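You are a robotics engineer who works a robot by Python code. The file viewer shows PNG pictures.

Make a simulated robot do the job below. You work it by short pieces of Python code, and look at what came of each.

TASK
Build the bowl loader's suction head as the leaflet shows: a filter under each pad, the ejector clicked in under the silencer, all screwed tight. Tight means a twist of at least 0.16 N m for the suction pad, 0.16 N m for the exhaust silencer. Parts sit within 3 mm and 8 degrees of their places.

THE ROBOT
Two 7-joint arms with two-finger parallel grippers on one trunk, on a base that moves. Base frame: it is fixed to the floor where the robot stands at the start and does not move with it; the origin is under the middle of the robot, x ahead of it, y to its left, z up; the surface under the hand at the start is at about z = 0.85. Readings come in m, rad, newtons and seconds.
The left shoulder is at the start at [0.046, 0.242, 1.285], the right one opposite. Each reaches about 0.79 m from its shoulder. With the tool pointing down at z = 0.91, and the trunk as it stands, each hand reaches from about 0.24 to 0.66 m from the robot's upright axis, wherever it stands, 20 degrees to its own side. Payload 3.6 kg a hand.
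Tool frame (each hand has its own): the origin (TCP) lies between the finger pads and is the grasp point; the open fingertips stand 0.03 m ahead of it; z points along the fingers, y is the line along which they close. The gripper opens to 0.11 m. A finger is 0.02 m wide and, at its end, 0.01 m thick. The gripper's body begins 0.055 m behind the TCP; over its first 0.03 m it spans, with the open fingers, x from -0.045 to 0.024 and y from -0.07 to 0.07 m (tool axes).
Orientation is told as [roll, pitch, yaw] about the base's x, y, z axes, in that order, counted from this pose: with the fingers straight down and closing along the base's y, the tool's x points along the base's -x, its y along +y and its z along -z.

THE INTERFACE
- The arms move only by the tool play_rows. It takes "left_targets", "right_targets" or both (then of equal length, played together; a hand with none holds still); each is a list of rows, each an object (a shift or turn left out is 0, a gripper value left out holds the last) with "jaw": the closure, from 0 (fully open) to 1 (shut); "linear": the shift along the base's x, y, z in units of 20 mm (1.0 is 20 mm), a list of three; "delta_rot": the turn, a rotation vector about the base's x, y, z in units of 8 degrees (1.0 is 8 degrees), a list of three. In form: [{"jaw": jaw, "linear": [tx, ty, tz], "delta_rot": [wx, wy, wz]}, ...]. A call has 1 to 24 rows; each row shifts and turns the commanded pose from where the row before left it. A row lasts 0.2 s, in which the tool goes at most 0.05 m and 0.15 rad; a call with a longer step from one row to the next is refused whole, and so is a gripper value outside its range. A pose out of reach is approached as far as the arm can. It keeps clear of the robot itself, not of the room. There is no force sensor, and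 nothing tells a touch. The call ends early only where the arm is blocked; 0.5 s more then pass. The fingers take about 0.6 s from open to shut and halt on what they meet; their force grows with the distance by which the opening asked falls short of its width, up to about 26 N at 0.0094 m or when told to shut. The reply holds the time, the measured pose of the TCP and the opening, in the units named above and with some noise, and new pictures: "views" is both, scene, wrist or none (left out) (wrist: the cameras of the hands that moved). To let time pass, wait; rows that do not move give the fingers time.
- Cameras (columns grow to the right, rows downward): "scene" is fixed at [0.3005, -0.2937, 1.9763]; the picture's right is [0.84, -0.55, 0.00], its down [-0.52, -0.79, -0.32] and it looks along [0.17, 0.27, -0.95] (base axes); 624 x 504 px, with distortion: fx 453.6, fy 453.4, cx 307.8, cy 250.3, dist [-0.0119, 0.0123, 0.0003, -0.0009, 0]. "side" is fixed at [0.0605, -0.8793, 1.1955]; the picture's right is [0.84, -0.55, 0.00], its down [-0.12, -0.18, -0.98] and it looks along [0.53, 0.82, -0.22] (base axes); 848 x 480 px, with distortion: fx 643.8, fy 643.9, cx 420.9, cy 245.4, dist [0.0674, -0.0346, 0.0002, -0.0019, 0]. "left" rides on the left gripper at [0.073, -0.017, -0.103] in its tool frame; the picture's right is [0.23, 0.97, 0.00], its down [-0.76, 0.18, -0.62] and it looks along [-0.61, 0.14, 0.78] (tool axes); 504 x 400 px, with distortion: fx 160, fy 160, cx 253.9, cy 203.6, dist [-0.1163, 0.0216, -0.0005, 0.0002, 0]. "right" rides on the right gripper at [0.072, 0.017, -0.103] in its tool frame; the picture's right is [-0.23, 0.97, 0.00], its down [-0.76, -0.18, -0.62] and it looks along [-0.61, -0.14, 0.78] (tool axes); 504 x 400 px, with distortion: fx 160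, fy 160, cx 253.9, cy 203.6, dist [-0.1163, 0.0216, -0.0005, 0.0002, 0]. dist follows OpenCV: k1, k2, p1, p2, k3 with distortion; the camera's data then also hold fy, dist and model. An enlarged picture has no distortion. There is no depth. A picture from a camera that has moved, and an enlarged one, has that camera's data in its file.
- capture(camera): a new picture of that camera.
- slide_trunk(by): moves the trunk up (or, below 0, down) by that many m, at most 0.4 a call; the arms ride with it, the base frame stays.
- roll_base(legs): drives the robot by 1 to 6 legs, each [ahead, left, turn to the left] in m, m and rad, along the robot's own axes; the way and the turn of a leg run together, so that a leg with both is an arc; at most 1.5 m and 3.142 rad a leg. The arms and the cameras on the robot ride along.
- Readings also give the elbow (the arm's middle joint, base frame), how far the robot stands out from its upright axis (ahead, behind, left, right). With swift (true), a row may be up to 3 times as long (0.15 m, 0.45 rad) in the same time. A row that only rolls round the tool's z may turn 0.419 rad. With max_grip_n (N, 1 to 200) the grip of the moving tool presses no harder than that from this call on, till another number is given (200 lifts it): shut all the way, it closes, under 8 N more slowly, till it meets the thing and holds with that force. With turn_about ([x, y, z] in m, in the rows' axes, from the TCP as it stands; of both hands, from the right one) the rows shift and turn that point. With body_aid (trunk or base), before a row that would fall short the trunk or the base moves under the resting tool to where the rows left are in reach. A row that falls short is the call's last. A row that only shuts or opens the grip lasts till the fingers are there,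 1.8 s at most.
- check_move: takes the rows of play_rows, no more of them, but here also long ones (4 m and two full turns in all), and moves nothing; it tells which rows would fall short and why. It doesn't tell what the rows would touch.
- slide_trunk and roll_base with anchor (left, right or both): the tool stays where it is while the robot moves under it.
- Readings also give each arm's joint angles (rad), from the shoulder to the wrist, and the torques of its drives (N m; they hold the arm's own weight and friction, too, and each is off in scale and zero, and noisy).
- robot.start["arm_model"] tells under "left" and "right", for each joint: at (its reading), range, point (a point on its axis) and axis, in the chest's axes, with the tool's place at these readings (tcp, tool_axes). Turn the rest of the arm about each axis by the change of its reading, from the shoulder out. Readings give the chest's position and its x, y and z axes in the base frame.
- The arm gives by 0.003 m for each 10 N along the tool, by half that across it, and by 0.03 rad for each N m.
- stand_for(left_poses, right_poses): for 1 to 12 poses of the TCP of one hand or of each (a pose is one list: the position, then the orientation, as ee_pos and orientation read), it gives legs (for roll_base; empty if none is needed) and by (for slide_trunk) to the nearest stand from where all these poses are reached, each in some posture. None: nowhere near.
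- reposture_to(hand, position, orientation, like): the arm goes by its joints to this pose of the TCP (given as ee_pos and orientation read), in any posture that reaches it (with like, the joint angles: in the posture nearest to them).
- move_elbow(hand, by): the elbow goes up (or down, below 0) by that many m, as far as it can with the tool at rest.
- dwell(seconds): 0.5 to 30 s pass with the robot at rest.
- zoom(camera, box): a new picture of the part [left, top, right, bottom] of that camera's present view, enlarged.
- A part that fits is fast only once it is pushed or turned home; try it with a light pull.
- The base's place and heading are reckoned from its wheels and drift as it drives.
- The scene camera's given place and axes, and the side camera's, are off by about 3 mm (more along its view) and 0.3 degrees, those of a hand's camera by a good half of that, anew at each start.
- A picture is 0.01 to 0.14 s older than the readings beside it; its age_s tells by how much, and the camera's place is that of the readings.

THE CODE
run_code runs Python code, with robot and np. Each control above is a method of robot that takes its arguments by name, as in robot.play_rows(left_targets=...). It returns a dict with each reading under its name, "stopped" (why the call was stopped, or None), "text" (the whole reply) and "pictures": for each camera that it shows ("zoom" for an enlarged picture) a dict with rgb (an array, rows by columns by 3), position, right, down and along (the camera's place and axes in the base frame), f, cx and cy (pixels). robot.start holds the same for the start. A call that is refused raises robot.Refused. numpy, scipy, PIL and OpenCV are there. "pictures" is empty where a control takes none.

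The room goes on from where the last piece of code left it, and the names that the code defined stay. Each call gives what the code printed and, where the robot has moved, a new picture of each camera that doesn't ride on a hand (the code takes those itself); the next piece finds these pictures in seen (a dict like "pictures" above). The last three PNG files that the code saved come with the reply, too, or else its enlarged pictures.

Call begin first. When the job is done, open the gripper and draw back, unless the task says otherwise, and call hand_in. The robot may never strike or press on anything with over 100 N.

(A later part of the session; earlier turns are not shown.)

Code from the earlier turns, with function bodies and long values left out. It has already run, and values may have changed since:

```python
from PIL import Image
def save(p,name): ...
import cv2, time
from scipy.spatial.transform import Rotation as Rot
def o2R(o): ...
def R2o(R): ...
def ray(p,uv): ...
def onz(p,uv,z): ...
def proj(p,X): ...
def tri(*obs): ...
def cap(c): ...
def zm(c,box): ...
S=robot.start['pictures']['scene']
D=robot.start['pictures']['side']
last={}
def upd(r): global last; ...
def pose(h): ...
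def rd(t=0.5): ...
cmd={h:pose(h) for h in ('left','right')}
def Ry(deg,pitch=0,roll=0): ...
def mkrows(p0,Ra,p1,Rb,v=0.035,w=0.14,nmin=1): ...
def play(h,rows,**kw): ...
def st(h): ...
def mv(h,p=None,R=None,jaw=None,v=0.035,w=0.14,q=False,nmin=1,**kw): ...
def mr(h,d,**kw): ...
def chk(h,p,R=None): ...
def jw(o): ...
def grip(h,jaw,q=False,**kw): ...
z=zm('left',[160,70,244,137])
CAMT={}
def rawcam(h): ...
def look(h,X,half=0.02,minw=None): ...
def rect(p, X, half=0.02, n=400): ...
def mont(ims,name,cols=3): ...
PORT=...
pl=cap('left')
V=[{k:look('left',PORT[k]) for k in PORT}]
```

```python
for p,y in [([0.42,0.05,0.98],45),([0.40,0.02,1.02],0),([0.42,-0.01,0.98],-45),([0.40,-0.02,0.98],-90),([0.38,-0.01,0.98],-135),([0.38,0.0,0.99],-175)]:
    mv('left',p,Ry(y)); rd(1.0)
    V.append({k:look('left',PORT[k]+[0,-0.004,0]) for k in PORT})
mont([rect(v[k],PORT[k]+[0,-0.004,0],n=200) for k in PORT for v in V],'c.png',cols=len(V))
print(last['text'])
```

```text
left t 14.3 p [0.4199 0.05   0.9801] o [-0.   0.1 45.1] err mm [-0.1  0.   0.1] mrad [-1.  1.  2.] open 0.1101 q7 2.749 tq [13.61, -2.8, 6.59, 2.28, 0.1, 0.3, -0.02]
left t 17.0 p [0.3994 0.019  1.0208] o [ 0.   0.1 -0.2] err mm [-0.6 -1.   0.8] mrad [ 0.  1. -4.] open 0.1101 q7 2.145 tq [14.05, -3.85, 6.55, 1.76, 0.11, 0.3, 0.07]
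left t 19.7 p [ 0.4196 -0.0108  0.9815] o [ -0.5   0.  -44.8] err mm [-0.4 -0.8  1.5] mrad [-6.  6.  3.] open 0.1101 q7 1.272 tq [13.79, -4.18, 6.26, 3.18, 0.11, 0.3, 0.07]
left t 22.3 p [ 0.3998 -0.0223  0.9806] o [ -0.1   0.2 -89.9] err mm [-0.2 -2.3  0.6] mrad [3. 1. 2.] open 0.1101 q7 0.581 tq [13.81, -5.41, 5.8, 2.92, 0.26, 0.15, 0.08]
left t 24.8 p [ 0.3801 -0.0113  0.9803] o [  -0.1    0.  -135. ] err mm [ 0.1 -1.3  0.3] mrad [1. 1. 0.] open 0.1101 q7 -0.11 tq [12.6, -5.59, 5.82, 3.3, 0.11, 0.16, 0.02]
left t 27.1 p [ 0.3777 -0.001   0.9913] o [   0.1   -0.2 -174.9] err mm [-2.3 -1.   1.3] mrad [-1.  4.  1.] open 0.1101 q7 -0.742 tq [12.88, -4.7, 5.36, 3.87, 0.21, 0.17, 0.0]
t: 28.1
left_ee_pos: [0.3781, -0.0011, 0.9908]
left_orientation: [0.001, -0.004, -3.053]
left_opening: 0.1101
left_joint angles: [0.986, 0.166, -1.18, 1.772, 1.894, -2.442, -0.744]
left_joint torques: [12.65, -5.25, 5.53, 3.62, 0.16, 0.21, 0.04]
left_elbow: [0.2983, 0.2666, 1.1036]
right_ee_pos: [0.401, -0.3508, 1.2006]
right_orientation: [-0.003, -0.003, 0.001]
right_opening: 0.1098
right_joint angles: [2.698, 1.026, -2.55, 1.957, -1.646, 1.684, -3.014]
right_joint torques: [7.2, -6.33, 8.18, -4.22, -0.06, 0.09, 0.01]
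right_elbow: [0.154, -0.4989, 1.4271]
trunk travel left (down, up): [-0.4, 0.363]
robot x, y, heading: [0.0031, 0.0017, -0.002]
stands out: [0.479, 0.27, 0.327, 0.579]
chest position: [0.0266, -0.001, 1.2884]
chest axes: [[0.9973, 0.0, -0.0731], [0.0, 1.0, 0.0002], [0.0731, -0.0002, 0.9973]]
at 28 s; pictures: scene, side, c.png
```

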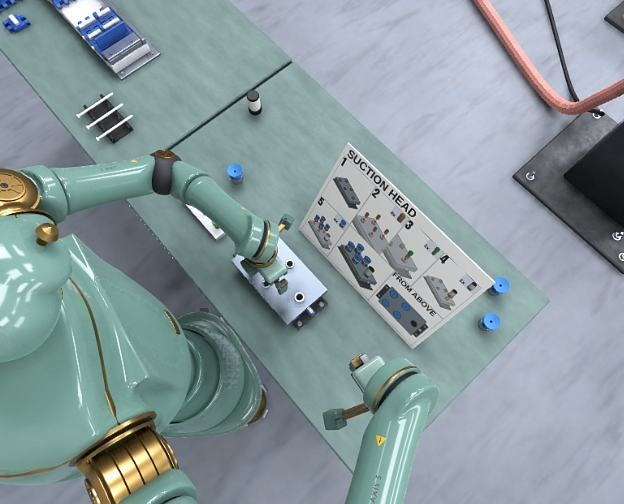

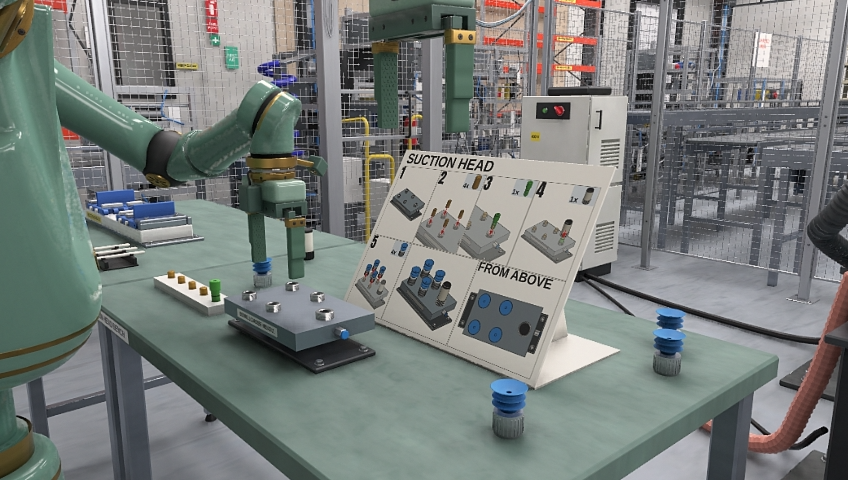

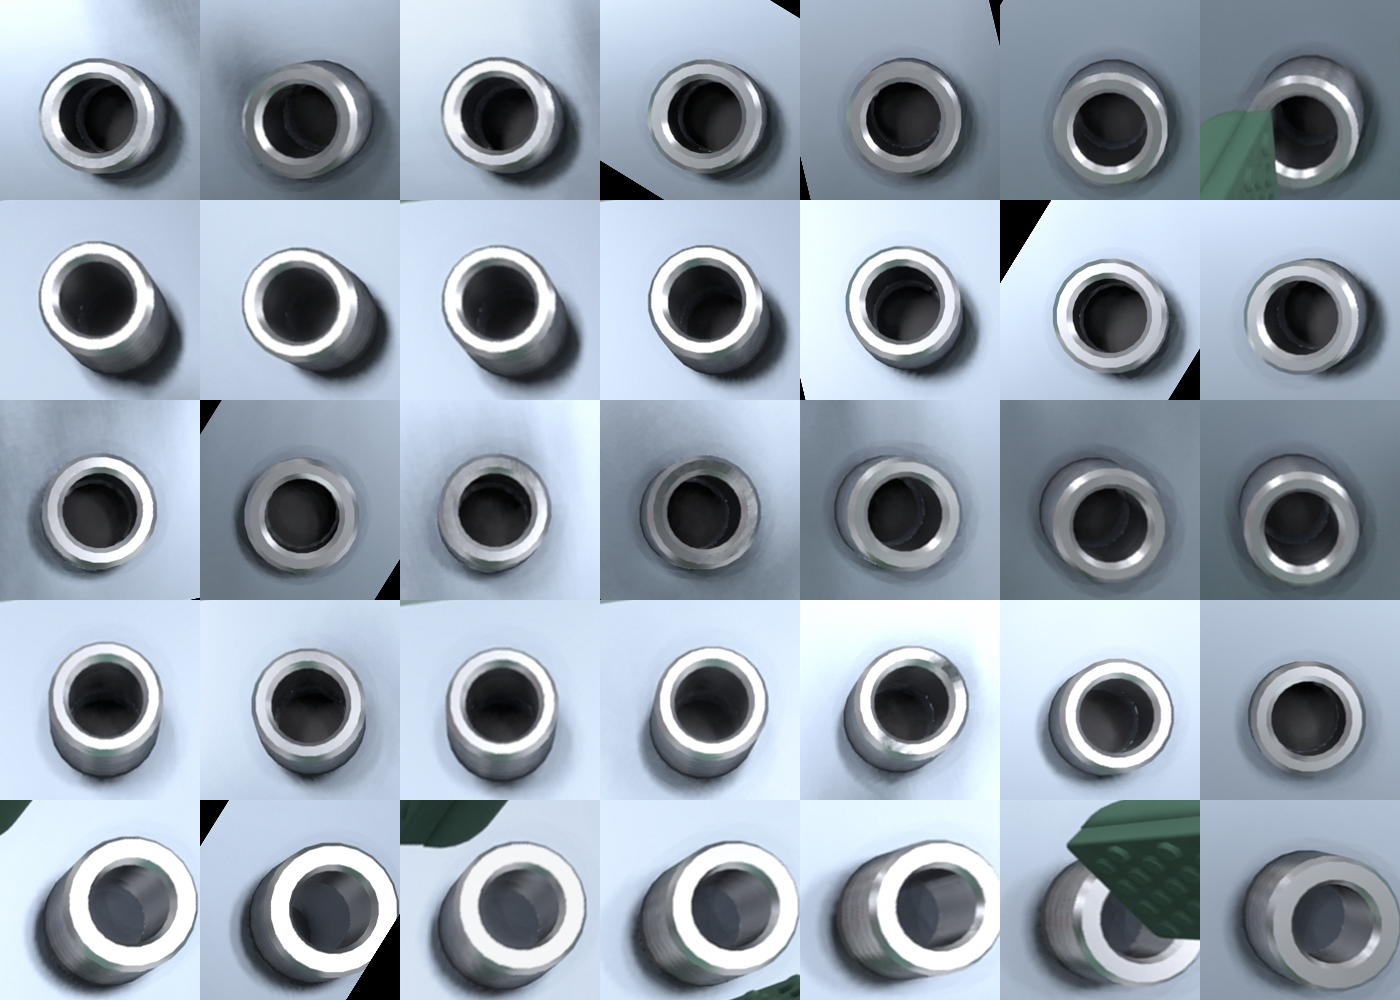

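```python
from scipy.optimize import least_squares
from scipy.ndimage import map_coordinates, gaussian_filter
def fitcirc(p,X,rr,feat,half=0.02,search=0.007,n=400,sig=1.5,win=0.0008,angs=None):
    # feat(img)-> map that is higher outside the circle than inside
    im=rect(p,X,half,n); F=gaussian_filter(feat(im.astype(float)),sig); s=2*half/n; c0=(n-1)/2
    gy,gx=np.gradient(F)
    th=np.linspace(0,2*np.pi,72,endpoint=False) if angs is None else angs
    cs,sn=np.cos(th),np.sin(th)
    best=(-1e9,); g=np.arange(-search/s,search/s+1,2.); CX,CY=[a.ravel()+c0 for a in np.meshgrid(g,g)]
    for r in np.arange(rr[0]/s,rr[1]/s+.1,1.5):
        xi=np.clip(np.rint(CX[:,None]+r*cs).astype(int),0,n-1); yi=np.clip(np.rint(CY[:,None]+r*sn).astype(int),0,n-1)
        v=gx[yi,xi]*cs+gy[yi,xi]*sn; sc=(np.sign(v)*np.sqrt(np.abs(v))).mean(1); k=sc.argmax()
        if sc[k]>best[0]: best=(sc[k],CX[k],CY[k],r)
    _,cx,cy,r=best
    for it in range(2):
        d=np.arange(-win/s,win/s+.01,0.25)/(1+it*.5)
        xs=cx+(r+d[None])*cs[:,None]; ys=cy+(r+d[None])*sn[:,None]
        v=map_coordinates(gx,[ys,xs],order=1)*cs[:,None]+map_coordinates(gy,[ys,xs],order=1)*sn[:,None]
        k=v.argmax(1); ex=xs[np.arange(len(th)),k]; ey=ys[np.arange(len(th)),k]
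        o=least_squares(lambda q:np.hypot(ex-q[0],ey-q[1])-q[2],[cx,cy,r],loss='cauchy',f_scale=1.0); cx,cy,r=o.x
    res=np.median(np.abs(o.fun))*s
    C=np.array([X[0]-(cy-c0)*s,X[1]-(cx-c0)*s,X[2]])
    im=im.copy(); cv2.circle(im,(int(cx*16),int(cy*16)),int(r*16),(255,0,0),1,cv2.LINE_AA,4)
    return C,r*s,res,im
fdark=lambda im:np.log(im.mean(2)+20)*100
OB=[];ims=[]
for k in PORT:
    for j,v in enumerate(V):
        X=PORT[k]+([0,-0.004,0] if k<5 else [0.002,-0.009,0])
        C,r,res,im=fitcirc(v[k],X,(0.0068,0.0078) if k<5 else (0.0083,0.0092),fdark if k<5 else (lambda im:im.mean(2)))
        ims.append(cv2.resize(im,(200,200),interpolation=cv2.INTER_AREA))
        print(k,j,C,round(r*1000,2),round(res*1000,2))
        if (k,j) not in [(1,6),(5,5)]: OB.append((k,v[k],C,r))
mont(ims,'c.png',cols=7)
def tool_cam(p): return p['R'].T@(p['position']-p['P']), p['R'].T@np.stack([p['right'],p['down'],p['along']],1)
def corr(p,q):
    # q: shift (tool axes), rotvec (tool axes)
    p=dict(p); R=p['R']; dR=R@Rot.from_rotvec(q[3:6]).as_matrix()@R.T
    p['position']=p['position']+R@q[:3]
    for a in ('right','down','along'): p[a]=dR@p[a]
    return p
def resid(x):
    out=[]
    for k,p,C,r in OB:
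        X=x[6+3*(k-1):9+3*(k-1)]; uv=proj(p,C)[0]
        out+=list((onz(corr(p,x[:6]),uv,X[2])-X)[:2]*1000)
    return np.array(out+list(x[:3]/0.002*0.15)+list(x[3:6]/0.003*0.15))
o=least_squares(resid,np.r_[np.zeros(6),np.concatenate([PORT[k] for k in PORT])],loss='soft_l1',f_scale=0.2,x_scale=0.001)
print(o.x[:6]*1000); print(o.x[6:].reshape(-1,3)); print(np.round(o.fun[:-6].reshape(-1,2),2).T, np.std(o.fun))
```

```text
1 0 [0.356 0.065 0.905] 7.45 0.03
1 1 [0.355  0.0643 0.905 ] 7.4 0.02
1 2 [0.3564 0.0647 0.905 ] 7.31 0.04
1 3 [0.3559 0.0633 0.905 ] 7.38 0.02
1 4 [0.3553 0.0636 0.905 ] 7.41 0.03
1 5 [0.3533 0.0622 0.905 ] 7.36 0.03
1 6 [0.3527 0.0641 0.905 ] 7.33 0.04
2 0 [0.433  0.0758 0.905 ] 7.57 0.1
2 1 [0.432 0.075 0.905] 7.59 0.09
2 2 [0.4323 0.0754 0.905 ] 7.45 0.11
2 3 [0.4322 0.0741 0.905 ] 7.64 0.11
2 4 [0.4323 0.0746 0.905 ] 7.45 0.03
2 5 [0.4298 0.0732 0.905 ] 7.41 0.03
2 6 [0.4294 0.075  0.905 ] 7.39 0.03
3 0 [ 0.3672 -0.0133  0.905 ] 7.44 0.02
3 1 [ 0.3661 -0.0137  0.905 ] 7.4 0.04
3 2 [ 0.3672 -0.0123  0.905 ] 7.27 0.03
3 3 [ 0.3668 -0.0141  0.905 ] 7.34 0.03
3 4 [ 0.3665 -0.0143  0.905 ] 7.38 0.03
3 5 [ 0.3642 -0.0154  0.905 ] 7.37 0.02
3 6 [ 0.3636 -0.0136  0.905 ] 7.38 0.03
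4 0 [ 0.4439 -0.0023  0.905 ] 7.63 0.11
4 1 [ 0.4429 -0.0028  0.905 ] 7.42 0.03
4 2 [ 0.4429 -0.0016  0.905 ] 7.47 0.11
4 3 [ 0.4431 -0.0034  0.905 ] 7.59 0.11
4 4 [ 0.4435 -0.0034  0.905 ] 7.44 0.02
4 5 [ 0.4409 -0.0044  0.905 ] 7.43 0.04
4 6 [ 0.4404 -0.0028  0.905 ] 7.41 0.02
5 0 [ 0.4175 -0.0894  0.905 ] 8.94 0.02
5 1 [ 0.4162 -0.0896  0.905 ] 8.94 0.02
5 2 [ 0.4168 -0.0872  0.905 ] 8.78 0.03
5 3 [ 0.4167 -0.0899  0.905 ] 8.89 0.02
5 4 [ 0.4167 -0.0909  0.905 ] 8.92 0.02
5 5 [ 0.4141 -0.0919  0.905 ] 8.97 0.05
5 6 [ 0.4133 -0.0892  0.905 ] 8.12 0.1
[ 0.3558  1.9815 -0.5109  4.1604 -8.6845 20.9499]
[[ 0.3579  0.0617  0.9168]
 [ 0.4305  0.0708  0.9163]
 [ 0.3668 -0.0114  0.917 ]
 [ 0.4393 -0.0028  0.9164]
 [ 0.4124 -0.0836  0.9177]]
[[-0.18  0.11 -0.23  0.41  0.68 -0.41  0.07  0.23 -0.09 -0.37  0.44 -0.84  0.06 -0.12  0.15 -0.34  0.31  0.68 -0.5  -0.02  0.14  0.17 -0.21 -0.19
   0.76 -0.76  0.04  0.   -0.2  -0.39  0.04  0.69  0.1 ]
 [ 0.3  -0.2   0.29 -0.6   0.47 -0.47  0.25 -0.22  0.07 -0.94  0.23 -0.8   0.29  0.01 -0.33  0.18 -0.16  0.3  -0.45  0.3   0.07 -0.3   0.14 -0.43
   0.29 -0.28  0.29 -0.15  0.06  0.22 -0.13 -0.31  1.01]] 0.3969812871584029
at 28 s; pictures: c.png
```

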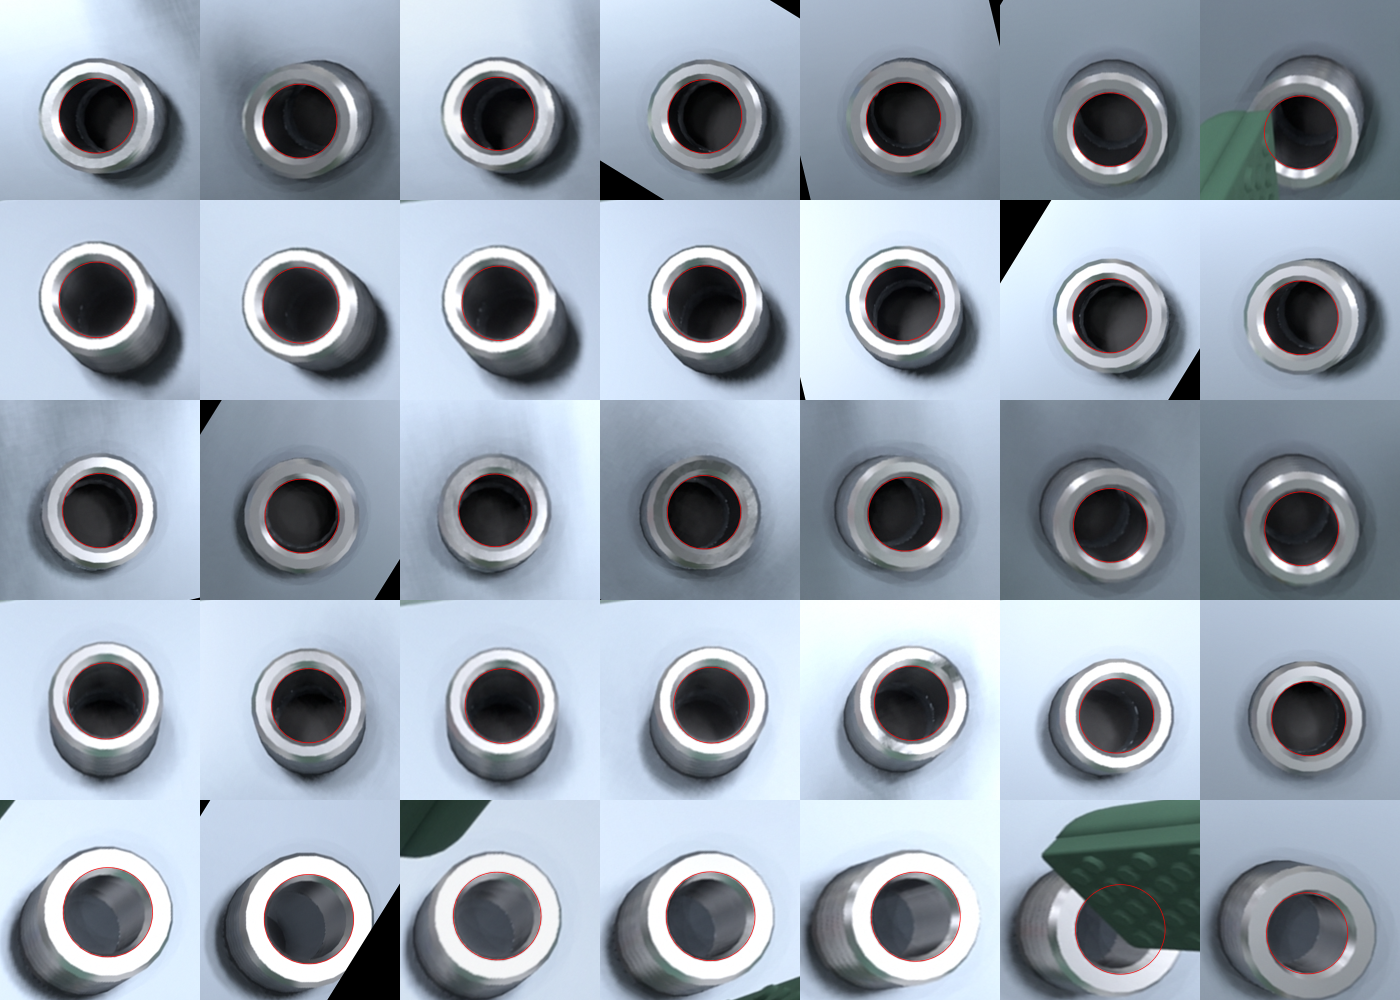

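```python
for v in V:
    t,A=tool_cam(v[1]); print(t*1000, Rot.from_matrix(A@CAMT['left'][1].T).as_rotvec()*1000)
OB=[o_ for o_ in OB if not (o_[0]==5 and o_[3]<0.0085) and not (o_[0]<5 and o_[3]>0.00746)]
def resid(x,pw=0.3):
    out=[]
    for k,p,C,r in OB:
        X=x[6+3*(k-1):9+3*(k-1)]; uv=proj(p,C)[0]; pc=corr(p,x[:6])
        sc=(p['position'][2]-0.917)/(pc['position'][2]-X[2])
        out+=list((onz(pc,uv,X[2])-X)[:2]*1000*sc)
    return np.array(out+list(x[:3]/0.002*pw)+list(x[3:6]/0.003*pw))
for pw in (0.02,0.3):
    o=least_squares(resid,np.r_[np.zeros(6),np.concatenate([PORT[k] for k in PORT])],loss='linear',x_scale=0.001,args=(pw,))
    print(o.x[:6]*1000); print(o.x[6:].reshape(-1,3)); print(np.std(o.fun[:-6]))
    for j,v in enumerate(V):
        print(j,[ (k,np.round(e,2).tolist()) for (k,p,C,r),e in zip(OB,o.fun[:-6].reshape(-1,2)) if p is v[k]])
```

```text
[  71.8043  -16.8    -104.2282] [0.4488 0.9314 2.4811]
[  73.1057  -18.1695 -104.6088] [-1.7508  0.678   3.3051]
[  71.3696  -17.1426 -103.7287] [-0.721   2.4375  3.2856]
[  72.1853  -17.4478 -102.6863] [-0.7741  0.4857  3.6257]
[  73.3851  -16.8573 -104.2932] [-0.3973  0.7452  3.1865]
[  72.0287  -18.3325 -103.4905] [0.5378 0.8449 3.3216]
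[  73.5253  -17.4227 -104.0124] [1.0729 2.5152 3.8753]
[  0.9995   2.8897 -10.4757  12.5562 -13.9079   8.7305]
[[ 0.3575  0.061   0.9273]
 [ 0.4294  0.0709  0.9278]
 [ 0.3672 -0.0117  0.9278]
 [ 0.4393 -0.0021  0.9275]
 [ 0.4137 -0.0833  0.9287]]
0.3492501600237248
0 [(1, [-0.28, 0.3]), (3, [-0.21, 0.11]), (5, [0.02, -0.15])]
1 [(1, [0.27, -0.36]), (3, [0.28, -0.38]), (4, [0.31, -0.51]), (5, [-0.25, 0.23])]
2 [(1, [-0.19, 0.26]), (2, [-0.11, -0.03]), (3, [-0.25, 0.14]), (5, [-0.14, 0.07])]
3 [(1, [0.28, -0.51]), (3, [0.16, -0.09]), (5, [-0.09, -0.14])]
4 [(1, [0.55, 0.6]), (2, [0.29, 0.31]), (3, [0.56, 0.32]), (4, [0.44, 0.43]), (5, [0.45, -0.0])]
5 [(1, [-0.63, -0.3]), (2, [-0.56, -0.64]), (3, [-0.51, -0.38]), (4, [-0.83, -0.1])]
6 [(2, [0.38, 0.36]), (3, [-0.03, 0.28]), (4, [0.07, 0.18])]
[-0.2818  1.4173 -0.1943  5.8211 -5.5645  4.2552]
[[ 0.357   0.0612  0.916 ]
 [ 0.4292  0.0714  0.9161]
 [ 0.3671 -0.012   0.9162]
 [ 0.4396 -0.002   0.9161]
 [ 0.4142 -0.0838  0.9164]]
0.3799634771898151
0 [(1, [-0.15, 0.33]), (3, [-0.05, 0.01]), (5, [0.14, -0.15])]
1 [(1, [0.37, -0.41]), (3, [0.41, -0.51]), (4, [0.36, -0.57]), (5, [0.08, -0.18])]
2 [(1, [-0.31, 0.51]), (2, [-0.24, 0.11]), (3, [-0.38, 0.42]), (5, [-0.41, 0.58])]
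3 [(1, [0.21, -0.59]), (3, [0.12, -0.23]), (5, [-0.19, -0.13])]
4 [(1, [0.43, 0.54]), (2, [0.48, 0.31]), (3, [0.49, 0.35]), (4, [0.44, 0.45]), (5, [0.37, -0.12])]
5 [(1, [-0.55, -0.38]), (2, [-0.57, -0.67]), (3, [-0.53, -0.33]), (4, [-0.82, -0.13])]
6 [(2, [0.33, 0.24]), (3, [-0.06, 0.29]), (4, [0.02, 0.24])]
at 28 s; pictures: none, as the robot has not moved
```

```python
for k in PORT:
    t,A=tool_cam(V[3][k]); print(t*1000, Rot.from_matrix(A@CAMT['left'][1].T).as_rotvec()*1000)
tm=np.mean([tool_cam(v[1])[0] for v in V],0); Am=Rot.from_matrix([tool_cam(v[1])[1] for v in V]).mean().as_matrix()
MOUNT={'left':(tm,Am)}
def fixed(p,m):
    p=dict(p); A=p['R']@m[1]; p['position']=p['P']+p['R']@m[0]; p['right'],p['down'],p['along']=A.T; return p
def resid(x,pw=0.3):
    out=[]
    for k,p,C,r in OB:
        X=x[6+3*(k-1):9+3*(k-1)]; uv=proj(p,C)[0]; pc=corr(fixed(p,MOUNT['left']),x[:6])
        sc=(p['position'][2]-0.917)/(pc['position'][2]-X[2])
        out+=list((onz(pc,uv,X[2])-X)[:2]*1000*sc)
    return np.array(out+list(x[:3]/0.002*pw)+list(x[3:6]/0.003*pw))
for pw in (0.02,0.1):
    o=least_squares(resid,np.r_[np.zeros(6),np.concatenate([PORT[k] for k in PORT])],loss='linear',x_scale=0.001,args=(pw,))
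    print(o.x[:6]*1000); print(o.x[6:].reshape(-1,3)); print(np.std(o.fun[:-6]))
    for j,v in enumerate(V):
        print(j,[ (k,np.round(e,2).tolist()) for (k,p,C,r),e in zip(OB,o.fun[:-6].reshape(-1,2)) if p is v[k]])
```

```text
[  72.1853  -17.4478 -102.6863] [-0.7741  0.4857  3.6257]
[  72.1853  -17.4478 -102.6863] [-0.7741  0.4857  3.6257]
[  72.1853  -17.4478 -102.6863] [-0.7741  0.4857  3.6257]
[  72.1853  -17.4478 -102.6863] [-0.7741  0.4857  3.6257]
[  72.1853  -17.4478 -102.6863] [-0.7741  0.4857  3.6257]
[  1.7923   1.1584 -51.6088   5.8667 -10.6589   7.1154]
[[ 0.356   0.0625  0.9619]
 [ 0.4299  0.0723  0.9637]
 [ 0.366  -0.0127  0.9638]
 [ 0.4401 -0.0024  0.9647]
 [ 0.4136 -0.0858  0.9651]]
0.38665244216024286
0 [(1, [-0.4, -0.05]), (3, [-0.45, -0.48]), (5, [-0.41, -0.54])]
1 [(1, [0.4, 0.15]), (3, [0.67, -0.04]), (4, [0.13, -0.47]), (5, [0.26, 0.62])]
2 [(1, [-0.07, 0.02]), (2, [-0.28, -0.25]), (3, [-0.37, 0.03]), (5, [-0.47, 0.21])]
3 [(1, [0.09, 0.39]), (3, [0.14, 0.31]), (5, [0.33, -0.12])]
4 [(1, [-0.06, -0.08]), (2, [-0.0, 0.02]), (3, [0.24, 0.09]), (4, [-0.14, 0.18]), (5, [0.29, -0.18])]
5 [(1, [0.04, -0.43]), (2, [0.8, -0.33]), (3, [0.69, -0.41]), (4, [0.63, -0.1])]
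6 [(2, [-0.52, 0.56]), (3, [-0.9, 0.5]), (4, [-0.62, 0.39])]
[ 1.5158  1.0689 -3.5906  4.7929 -8.9254  9.3687]
[[ 0.356   0.0626  0.9137]
 [ 0.4299  0.0722  0.9156]
 [ 0.3659 -0.0127  0.9157]
 [ 0.44   -0.0025  0.9166]
 [ 0.4133 -0.086   0.9167]]
0.40321437974922264
0 [(1, [-0.37, 0.01]), (3, [-0.42, -0.45]), (5, [-0.37, -0.5])]
1 [(1, [0.43, 0.18]), (3, [0.72, -0.04]), (4, [0.14, -0.5]), (5, [0.34, 0.57])]
2 [(1, [-0.1, 0.06]), (2, [-0.32, -0.25]), (3, [-0.41, 0.06]), (5, [-0.51, 0.29])]
3 [(1, [0.04, 0.25]), (3, [0.1, 0.15]), (5, [0.28, -0.25])]
4 [(1, [-0.1, -0.02]), (2, [0.04, 0.1]), (3, [0.23, 0.19]), (4, [-0.15, 0.26]), (5, [0.26, -0.12])]
5 [(1, [0.1, -0.48]), (2, [0.88, -0.37]), (3, [0.76, -0.42]), (4, [0.71, -0.14])]
6 [(2, [-0.6, 0.53]), (3, [-0.98, 0.51]), (4, [-0.7, 0.38])]
at 28 s; pictures: none, as the robot has not moved
```

```python
CM=[([0.42,0.02,0.98],0),([0.42,0.05,0.98],45),([0.40,0.02,1.02],0),([0.42,-0.01,0.98],-45),([0.40,-0.02,0.98],-90),([0.38,-0.01,0.98],-135),([0.38,0.0,0.99],-175)]
for v,(p,y) in zip(V,CM):
    for k in v: v[k]['Pc']=np.array(p); v[k]['Rc']=Ry(y)
def blend(p,w,m,wr=None):
    wr=w if wr is None else wr
    Ps=[p['Pc']+p['Rc']@m[0],p['P']+p['R']@m[0],p['position']]
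    As=[p['Rc']@m[1],p['R']@m[1],np.stack([p['right'],p['down'],p['along']],1)]
    q=dict(p); q['position']=sum(a*b for a,b in zip(w,Ps)); A=Rot.from_matrix(As).mean(weights=np.array(wr)+1e-9).as_matrix(); q['right'],q['down'],q['along']=A.T
    return q
def fitw(w,wr=None,pw=0.1):
    B=[(k,blend(p,w,MOUNT['left'],wr),proj(p,C)[0]) for k,p,C,r in OB]
    def resid(x):
        out=[]
        for k,p,uv in B:
            X=x[6+3*(k-1):9+3*(k-1)]; pc=corr(p,x[:6])
            out+=list((onz(pc,uv,X[2])-X)[:2]*1000*(p['position'][2]-0.917)/(pc['position'][2]-X[2]))
        return np.array(out+list(x[:3]/0.002*pw)+list(x[3:6]/0.003*pw)+list((x[[8,11,14,17]]-x[[8,11,14,17]].mean())*1000))
    o=least_squares(resid,np.r_[np.zeros(6),np.concatenate([PORT[k] for k in PORT])],x_scale=0.001)
    print(w,wr,round(np.std(o.fun[:2*len(B)]),3),o.x[:6]*1000,o.x[6:9]); return o
for w,wr in [((1,0,0),None),((0,.5,.5),None),((.33,.33,.34),None),((.33,.33,.34),(0,.5,.5)),((.33,.33,.34),(0,1,0)),((0,.5,.5),(0,1,0)),((0,.5,.5),(0,0,1)),((.2,.4,.4),(0,1,0)),((.5,.25,.25),(0,1,0)),((1,0,0),(0,1,0))]: o=fitw(w,wr)
for v in V: p=v[1]; print((p['P']-p['Pc'])*1000,(p['position']-p['R']@tm-p['Pc'])*1000, Rot.from_matrix(p['R']@p['Rc'].T).as_rotvec()*1000)
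```

```text
(1, 0, 0) None 0.351 [  1.382    1.5016   0.363    1.1247 -16.2463  17.7588] [0.3584 0.0628 0.9152]
(0, 0.5, 0.5) None 0.287 [  1.0163   1.7615  -2.462    7.3027 -10.0047   9.6482] [0.3568 0.0617 0.9167]
(0.33, 0.33, 0.34) None 0.248 [  1.1402   1.6883  -1.5084   5.3283 -12.2553  12.2512] [0.3574 0.062  0.9163]
(0.33, 0.33, 0.34) (0, 0.5, 0.5) 0.283 [  1.1068   1.6943  -3.1466   4.9783 -12.0037  14.2051] [0.3574 0.062  0.918 ]
(0.33, 0.33, 0.34) (0, 1, 0) 0.281 [ 0.6     1.6441 -3.7365  3.519  -9.834  18.3114] [0.3577 0.062  0.9191]
(0, 0.5, 0.5) (0, 1, 0) 0.284 [ 0.5093  1.711  -3.046   5.8393 -7.8444 13.7822] [0.3572 0.0616 0.9178]
(0, 0.5, 0.5) (0, 0, 1) 0.298 [  1.5216   1.8049  -1.877    8.7334 -12.1519   5.5168] [0.3565 0.0617 0.9156]
(0.2, 0.4, 0.4) (0, 1, 0) 0.276 [ 0.5702  1.6667 -3.4681  4.4273 -9.0735 16.4977] [0.3575 0.0618 0.9186]
(0.5, 0.25, 0.25) (0, 1, 0) 0.297 [  0.6585   1.5946  -4.1112   2.2721 -10.7983  20.6191] [0.358  0.0622 0.9197]
(1, 0, 0) (0, 1, 0) 0.4 [  0.7968   1.4577  -5.2034  -1.4132 -13.3329  27.5995] [0.3588 0.0627 0.9214]
[-1.7 -1.   0. ] [-1.0176 -0.3468  0.3636] [0. 1. 0.]
[-0.3  0.  -0.2] [-0.2337 -0.9436  0.5462] [-1.4142  0.0017 -2.3977]
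[-0.6 -0.9  0.5] [ 0.5171 -0.5916  0.3636] [ 0.001  1.    -2.   ]
[ 0.1 -1.1  1. ] [ 0.3144 -1.3128 -0.1774] [-4.2503  2.817   5.3957]
[-0.1 -2.2  0.7] [ 0.4924 -1.2988  1.1289] [0.9952 2.0024 4.7973]
[ 0.3 -1.7  0.5] [-0.6465 -1.4063  0.126 ] [-1.4142 -0.003   4.195 ]
[-1.9 -1.1  0.8] [-0.8618 -1.0383  0.9443] [-1.3474  3.8967  1.3282]
at 28 s; pictures: none, as the robot has not moved
```

```python
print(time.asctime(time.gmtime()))
PORT={1:np.array([0.3574,0.062,0.916]),2:np.array([0.4298,0.0717,0.916]),3:np.array([0.3667,-0.0121,0.916]),4:np.array([0.4396,-0.0022,0.916]),5:np.array([0.4138,-0.0845,0.916])}
_look=look
def look(h,X,half=0.02):
    z=_look(h,X,half)
    if h in ('left','right'): z['Pc'],z['Rc']=cmd[h][0].copy(),cmd[h][1].copy()
    return z
V2=[]
for p,R in [([0.40,0.0,1.07],Ry(-175)),([0.37,0.0,0.965],Ry(-175)),([0.40,0.03,1.07],Ry(-90)),([0.40,0.0,0.965],Ry(-90)),([0.40,0.02,1.0],Ry(-90,20,0)),([0.40,0.02,1.0],Ry(-90,0,20)),([0.40,0.02,1.08],Ry(0)),([0.40,0.03,0.965],Ry(0)),([0.40,0.02,1.0],Ry(0,-20,0)),([0.40,0.02,1.0],Ry(0,0,-20)),([0.43,0.0,1.0],Ry(0,15,0)),([0.37,0.03,0.965],Ry(10))]:
    mv('left',p,R); rd(0.6)
    V2.append({k:look('left',PORT[k]) for k in PORT})
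mont([rect(v[k],PORT[k],n=130) for k in PORT for v in V2],'c.png',cols=len(V2))
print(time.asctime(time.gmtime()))
```

```text
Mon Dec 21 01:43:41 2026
left t 29.1 p [0.3986 0.0002 1.0706] o [   0.1   -0.2 -174.9] err mm [-1.4  0.2  0.6] mrad [-1.  4.  1.] open 0.1101 q7 -0.675 tq [14.24, -3.57, 6.61, 2.34, 0.21, 0.21, 0.03]
left t 30.9 p [ 0.3692 -0.0005  0.9648] o [   0.1   -0.2 -174.9] err mm [-0.8 -0.5 -0.2] mrad [-1.  4.  1.] open 0.1101 q7 -0.805 tq [12.04, -4.52, 5.79, 3.65, 0.07, 0.27, 0.01]
left t 34.1 p [0.4014 0.0287 1.0707] o [  0.1   0.1 -89.7] err mm [ 1.4 -1.3  0.7] mrad [ 1. -2.  6.] open 0.1101 q7 0.665 tq [13.76, -2.9, 7.26, 1.01, 0.13, 0.12, 0.0]
left t 36.0 p [0.3991 0.0002 0.9664] o [  0.2   0.2 -90. ] err mm [-0.9  0.2  1.4] mrad [ 3. -3. -0.] open 0.1101 q7 0.517 tq [13.38, -4.03, 6.59, 3.2, 0.09, 0.26, 0.04]
left t 37.7 p [0.3989 0.0189 0.9998] o [  0.2  19.8 -90. ] err mm [-1.1 -1.1 -0.2] mrad [-3. -4. -2.] open 0.1101 q7 0.771 tq [14.44, -4.14, 6.72, 0.98, 0.25, -0.05, -0.02]
left t 39.5 p [0.3999 0.021  1.0012] o [ 20.   -0.2 -90. ] err mm [-0.1  1.   1.2] mrad [-4.  0.  1.] open 0.1101 q7 0.731 tq [12.17, -3.87, 6.27, 2.23, -0.1, 0.04, -0.01]
left t 42.9 p [0.3996 0.0194 1.0817] o [ 0.  -0.3  0.2] err mm [-0.4 -0.6  1.7] mrad [ 0. -5.  3.] open 0.1101 q7 2.166 tq [14.54, -2.34, 6.88, 0.78, 0.1, 0.26, 0.05]
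left t 44.8 p [0.3996 0.0284 0.964 ] o [0.1 0.  0. ] err mm [-0.4 -1.6 -1. ] mrad [2. 0. 0.] open 0.1101 q7 2.019 tq [14.37, -3.04, 6.79, 2.44, 0.15, 0.25, 0.06]
left t 46.6 p [0.3986 0.0187 1.0013] o [ -0.  -19.8   0.1] err mm [-1.4 -1.3  1.3] mrad [-0.  3.  1.] open 0.1101 q7 2.316 tq [13.02, -3.41, 6.84, 1.67, -0.04, 0.1, -0.01]
left t 48.5 p [0.3991 0.0191 1.0016] o [-19.9   0.1   0.2] err mm [-0.9 -0.9  1.6] mrad [1. 1. 3.] open 0.1101 q7 1.815 tq [12.8, -3.56, 6.75, 2.49, 0.18, 0.61, 0.0]
left t 50.5 p [ 0.4276 -0.0005  1.0006] o [-0.1 15.2  0.1] err mm [-2.4 -0.5  0.6] mrad [-2.  3.  3.] open 0.1101 q7 1.836 tq [16.07, -3.87, 6.63, 1.1, 0.48, 0.22, -0.01]
left t 52.0 p [0.3676 0.0281 0.9641] o [-0.2 -0.2 10.3] err mm [-2.4 -1.9 -0.9] mrad [-3. -4.  4.] open 0.1101 q7 2.292 tq [13.39, -3.75, 6.82, 1.64, 0.24, 0.17, -0.01]
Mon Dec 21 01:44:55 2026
at 53 s; pictures: scene, side, c.png
```

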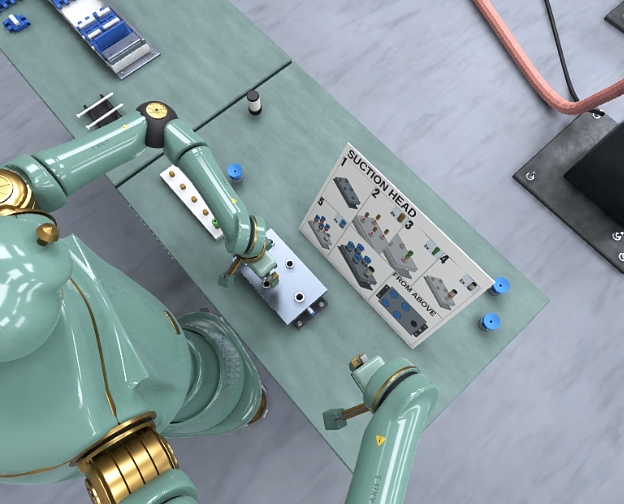

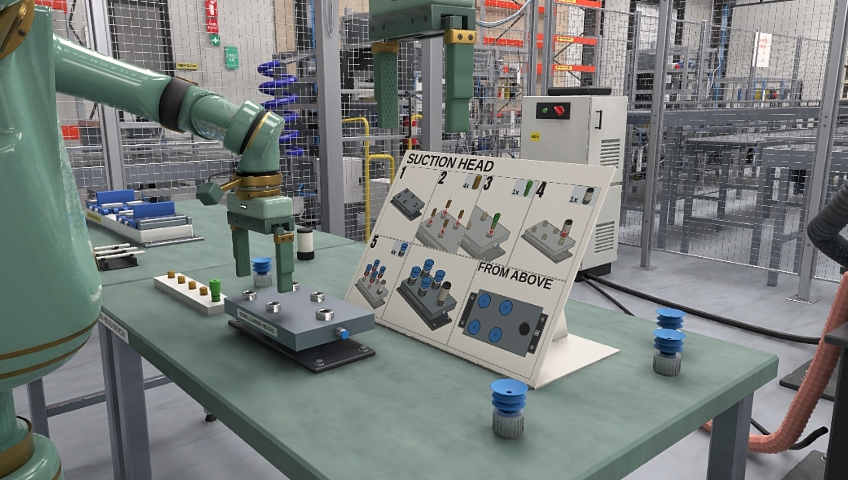

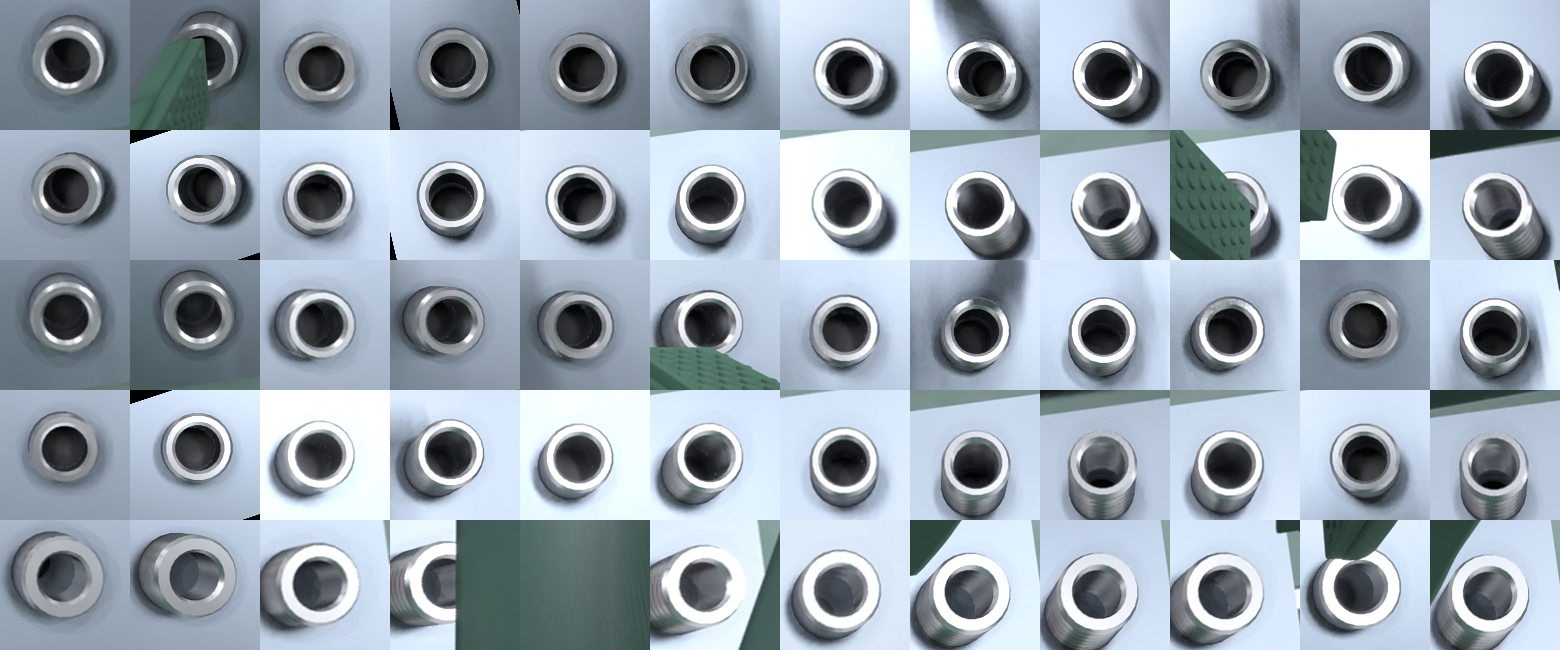

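```python
OB2=[];ims=[]
for k in PORT:
    for j,v in enumerate(V+V2):
        for typ,rr,f in (((0,(0.0065,0.0072),fdark),(1,(0.0076,0.0084),lambda im:im.mean(2))) if k<5 else ((1,(0.008,0.0087),lambda im:im.mean(2)),)):
            C,r,res,im=fitcirc(v[k],PORT[k],rr,f,search=0.004,win=0.0005)
            if res<0.00004 and rr[0]<r<rr[1]: OB2.append((k,v[k],C,r,typ,j)); ims.append(cv2.resize(im[80:320,80:320],(120,120),interpolation=cv2.INTER_AREA))
print(len(OB2)); print([(k,j,t,round(r*1000,2)) for k,p,C,r,t,j in OB2])
mont(ims,'c.png',cols=12)
def fitw(w,wr=None,pw=0.1,verb=False):
    B=[(k,blend(p,w,MOUNT['left'],wr),proj(p,C)[0],typ) for k,p,C,r,typ,j in OB2]
    def resid(x):
        out=[]
        for k,p,uv,typ in B:
            X=np.r_[x[6+2*(k-1):8+2*(k-1)],x[16]+x[17]*(typ-1)+x[18]*(k==5)]; pc=corr(p,x[:6])
            out+=list((onz(pc,uv,X[2])-X)[:2]*1000*(p['position'][2]-0.917)/(pc['position'][2]-X[2]))
        return np.array(out+list(x[:3]/0.002*pw)+list(x[3:6]/0.003*pw))
    o=least_squares(resid,np.r_[np.zeros(6),np.concatenate([PORT[k][:2] for k in PORT]),0.917,0.001,0],x_scale=0.001,loss='soft_l1',f_scale=0.5)
    print(w,wr,round(np.std(o.fun[:2*len(B)]),3),o.x[:6]*1000,o.x[6:8],o.x[16:]); return o
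for w,wr in [((1,0,0),None),((0,1,0),None),((0,0,1),None),((0,.5,.5),None),((.33,.33,.34),None),((.33,.33,.34),(0,.5,.5)),((0,.5,.5),(0,1,0)),((0.2,.4,.4),(0.2,.4,.4))]: o=fitw(w,wr)
```

```text
112
[(1, 0, 0, np.float64(7.0)), (1, 0, 1, np.float64(8.1)), (1, 1, 0, np.float64(6.95)), (1, 2, 0, np.float64(6.95)), (1, 2, 1, np.float64(8.04)), (1, 3, 0, np.float64(6.93)), (1, 4, 0, np.float64(6.96)), (1, 5, 0, np.float64(6.91)), (1, 6, 0, np.float64(6.91)), (1, 7, 0, np.float64(6.86)), (1, 9, 0, np.float64(6.93)), (1, 10, 0, np.float64(6.94)), (1, 11, 0, np.float64(6.91)), (1, 12, 0, np.float64(6.9)), (1, 13, 0, np.float64(6.9)), (1, 13, 1, np.float64(8.0)), (1, 14, 0, np.float64(6.93)), (1, 15, 1, np.float64(7.99)), (1, 16, 0, np.float64(6.93)), (1, 17, 0, np.float64(6.93)), (1, 17, 1, np.float64(8.04)), (1, 18, 1, np.float64(8.0)), (2, 0, 1, np.float64(8.02)), (2, 1, 0, np.float64(6.98)), (2, 1, 1, np.float64(8.01)), (2, 2, 1, np.float64(7.97)), (2, 3, 0, np.float64(6.95)), (2, 3, 1, np.float64(7.97)), (2, 4, 0, np.float64(6.99)), (2, 4, 1, np.float64(8.05)), (2, 5, 0, np.float64(6.96)), (2, 5, 1, np.float64(8.03)), (2, 6, 0, np.float64(6.96)), (2, 7, 0, np.float64(6.91)), (2, 8, 0, np.float64(6.95)), (2, 9, 0, np.float64(6.97)), (2, 9, 1, np.float64(8.09)), (2, 10, 0, np.float64(6.99)), (2, 10, 1, np.float64(8.06)), (2, 11, 0, np.float64(6.95)), (2, 11, 1, np.float64(8.05)), (2, 12, 0, np.float64(6.96)), (2, 12, 1, np.float64(7.97)), (2, 13, 1, np.float64(7.92)), (2, 14, 1, np.float64(7.94)), (2, 15, 1, np.float64(7.96)), (2, 17, 0, np.float64(6.96)), (2, 17, 1, np.float64(7.92)), (2, 18, 1, np.float64(7.97)), (3, 0, 0, np.float64(6.98)), (3, 0, 1, np.float64(8.06)), (3, 1, 0, np.float64(6.95)), (3, 2, 0, np.float64(6.9)), (3, 3, 0, np.float64(6.9)), (3, 4, 0, np.float64(6.93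)), (3, 5, 0, np.float64(6.92)), (3, 6, 0, np.float64(6.96)), (3, 7, 0, np.float64(6.89)), (3, 8, 0, np.float64(6.96)), (3, 10, 0, np.float64(6.96)), (3, 11, 0, np.float64(6.93)), (3, 12, 1, np.float64(7.99)), (3, 13, 0, np.float64(6.89)), (3, 13, 1, np.float64(8.01)), (3, 14, 0, np.float64(6.9)), (3, 15, 0, np.float64(6.93)), (3, 15, 1, np.float64(7.98)), (3, 16, 0, np.float64(6.91)), (3, 16, 1, np.float64(7.97)), (3, 17, 0, np.float64(6.9)), (3, 18, 0, np.float64(6.92)), (4, 0, 0, np.float64(6.99)), (4, 0, 1, np.float64(8.05)), (4, 1, 0, np.float64(6.96)), (4, 1, 1, np.float64(8.05)), (4, 2, 1, np.float64(8.0)), (4, 3, 0, np.float64(6.94)), (4, 3, 1, np.float64(7.94)), (4, 4, 0, np.float64(6.98)), (4, 4, 1, np.float64(8.0)), (4, 5, 0, np.float64(6.97)), (4, 5, 1, np.float64(7.99)), (4, 6, 0, np.float64(6.98)), (4, 7, 0, np.float64(6.92)), (4, 8, 0, np.float64(6.98)), (4, 8, 1, np.float64(8.05)), (4, 9, 1, np.float64(7.9)), (4, 10, 1, np.float64(8.02)), (4, 11, 0, np.float64(6.97)), (4, 11, 1, np.float64(7.94)), (4, 12, 1, np.float64(7.94)), (4, 13, 1, np.float64(7.97)), (4, 14, 1, np.float64(7.98)), (4, 15, 0, np.float64(6.93)), (4, 15, 1, np.float64(7.97)), (4, 16, 1, np.float64(7.92)), (4, 17, 0, np.float64(6.92)), (4, 17, 1, np.float64(8.03)), (5, 0, 1, np.float64(8.39)), (5, 1, 1, np.float64(8.39)), (5, 2, 1, np.float64(8.34)), (5, 3, 1, np.float64(8.34)), (5, 4, 1, np.float64(8.38)), (5, 9, 1, np.float64(8.43)), (5, 10, 1, np.float64(8.37)), (5, 12, 1, np.float64(8.28)), (5, 13, 1, np.float64(8.31)), (5, 14, 1, np.float64(8.34)), (5, 15, 1, np.float64(8.35)), (5, 16, 1, np.float64(8.32)), (5, 17, 1, np.float64(8.33)), (5, 18, 1, np.float64(8.35))]
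(1, 0, 0) None 0.583 [-0.2215  1.3489  1.8005  4.4906 -7.1124  2.8501] [0.3574 0.0622] [0.9155 0.0017 0.0007]
(0, 1, 0) None 0.569 [-1.2306  0.8205 -1.9076  5.1755  1.514  -4.2725] [0.3557 0.0615] [ 0.9161  0.0008 -0.0001]
(0, 0, 1) None 0.51 [-0.1664 -0.1227 -0.0368  0.4661 -2.3925  0.8591] [0.3561 0.062 ] [0.9137 0.0012 0.0001]
(0, 0.5, 0.5) None 0.365 [-0.9304  0.3651 -0.8319  2.925  -0.1018 -1.5466] [0.356  0.0616] [ 0.9152  0.001  -0.0001]
(0.33, 0.33, 0.34) None 0.328 [-0.732   0.5228  0.018   2.52   -2.29    0.2301] [0.3565 0.0618] [0.9155 0.0012 0.0002]
(0.33, 0.33, 0.34) (0, 0.5, 0.5) 0.349 [-1.0265  0.5227  0.3927  1.6012 -0.648   3.5404] [0.3566 0.0618] [ 0.9151  0.0012 -0.0002]
(0, 0.5, 0.5) (0, 1, 0) 0.395 [-1.016   0.2294 -0.7778  2.4235 -0.3676 -1.9866] [0.356  0.0615] [ 0.9154  0.001  -0.0002]
(0.2, 0.4, 0.4) (0.2, 0.4, 0.4) 0.327 [-0.8228  0.4465 -0.334   2.5959 -1.4061 -0.4172] [0.3563 0.0617] [0.9154 0.0011 0.0001]
at 53 s; pictures: c.png
```

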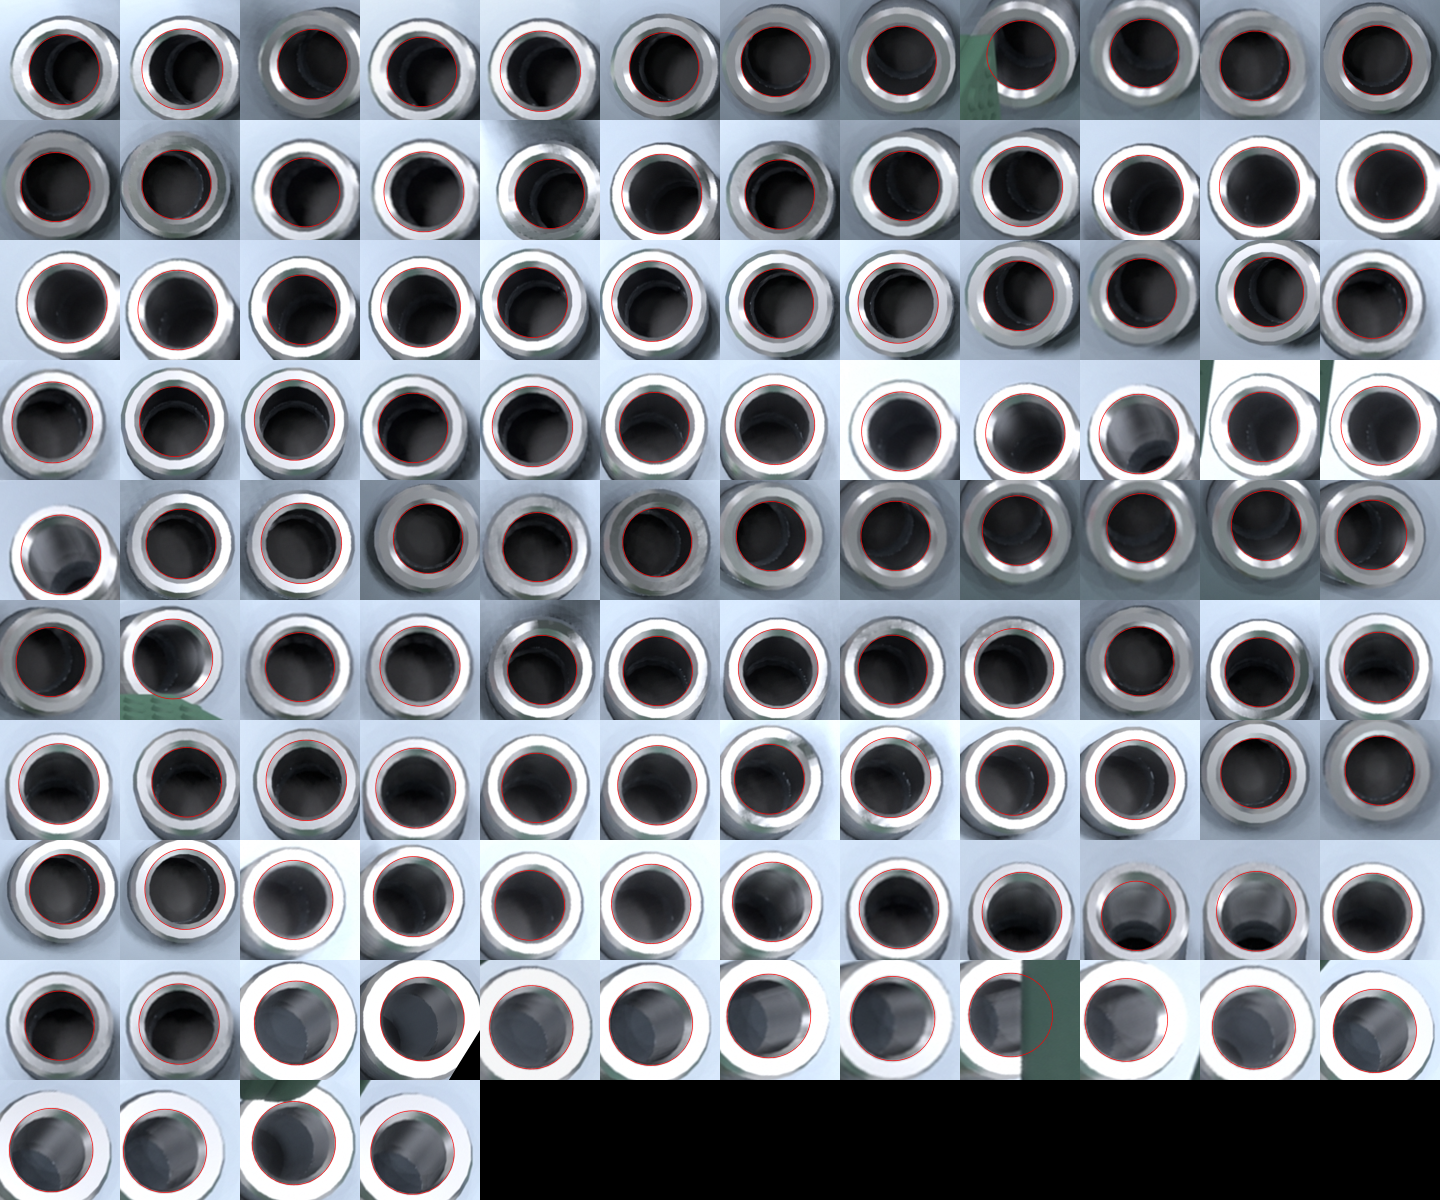

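```python
o=fitw((0.2,.4,.4))
QC={'left':o.x[:6].copy()}
ZP=o.x[16]
for k in PORT: PORT[k]=np.r_[o.x[6+2*(k-1):8+2*(k-1)],ZP]
print(PORT)
def cal(p,w=(0.2,.4,.4)): return corr(blend(p,w,MOUNT[p['cam']]),QC[p['cam']])
def tcam(p):
    # the picture with its camera placed in the tool frame
    h=p['cam']; q=dict(p); t,A=MOUNT[h]; A=Rot.from_rotvec(QC[h][3:]).as_matrix()@A
    q['position']=t+QC[h][:3]; q['right'],q['down'],q['along']=A.T; return q
TRAY={'e':np.array([0.344,0.203,0.907])}
for i in range(4): TRAY[i]=np.array([0.344,0.203,0.883])+(i+1)*np.array([-0.0066,0.0485,0])
W=[]
mv('left',[0.38,0.05,1.0],Ry(0))
for p,y in [([0.37,0.26,0.97],8),([0.37,0.37,0.95],8),([0.33,0.33,0.96],-80),([0.31,0.30,0.97],-170),([0.34,0.26,0.97],70)]:
    mv('left',p,Ry(y)); rd(0.6)
    W.append({k:cal(look('left',TRAY[k],0.025)) for k in TRAY})
mont([rect(v[k],TRAY[k],half=0.025,n=250) for k in TRAY for v in W],'c.png',cols=len(W))
```

```text
(0.2, 0.4, 0.4) None 0.327 [-0.8228  0.4465 -0.334   2.5959 -1.4061 -0.4172] [0.3563 0.0617] [0.9154 0.0011 0.0001]
{1: array([0.3563, 0.0617, 0.9154]), 2: array([0.4293, 0.072 , 0.9154]), 3: array([ 0.3668, -0.0123,  0.9154]), 4: array([ 0.4398, -0.002 ,  0.9154]), 5: array([ 0.4142, -0.084 ,  0.9154])}
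left t 53.4 p [0.3793 0.0487 1.0001] o [-0.3 -0.3 -0. ] err mm [-0.7 -1.3  0.1] mrad [-6. -6. -0.] open 0.1101 q7 2.101 tq [12.99, -3.43, 6.78, 1.26, 0.26, 0.18, 0.05]
left t 55.3 p [0.3681 0.2568 0.9688] o [-0.1 -0.2  8.1] err mm [-1.9 -3.2 -1.2] mrad [-1. -4.  1.] open 0.1101 q7 1.749 tq [10.8, -0.47, 6.02, 1.68, 0.25, 0.15, 0.05]
left t 57.1 p [0.3689 0.3709 0.9504] o [-0.1 -0.2  8.2] err mm [-1.1  0.9  0.4] mrad [-1. -4.  3.] open 0.1101 q7 1.319 tq [8.92, 1.3, 6.05, 1.66, 0.11, 0.13, 0.05]
left t 60.3 p [0.3291 0.3298 0.9598] o [  0.1   0.2 -80. ] err mm [-0.9 -0.2 -0.2] mrad [ 3. -0.  0.] open 0.1101 q7 0.005 tq [8.07, 1.5, 5.9, 2.01, 0.26, 0.1, 0.08]
left t 63.7 p [0.3096 0.2989 0.9706] o [   0.     0.  -170.1] err mm [-0.4 -1.1  0.6] mrad [ 0.  0. -2.] open 0.1101 q7 -1.41 tq [7.89, 1.16, 5.46, 2.37, 0.23, 0.14, 0.02]
left t 68.0 p [0.3392 0.2582 0.9695] o [-0.  -0.1 70.5] err mm [-0.8 -1.8 -0.5] mrad [ 1. -0.  8.] open 0.1101 q7 -3.032 tq [8.08, 2.32, 3.91, 4.13, 0.1, 0.32, 0.07]
at 69 s; pictures: scene, side, c.png
```

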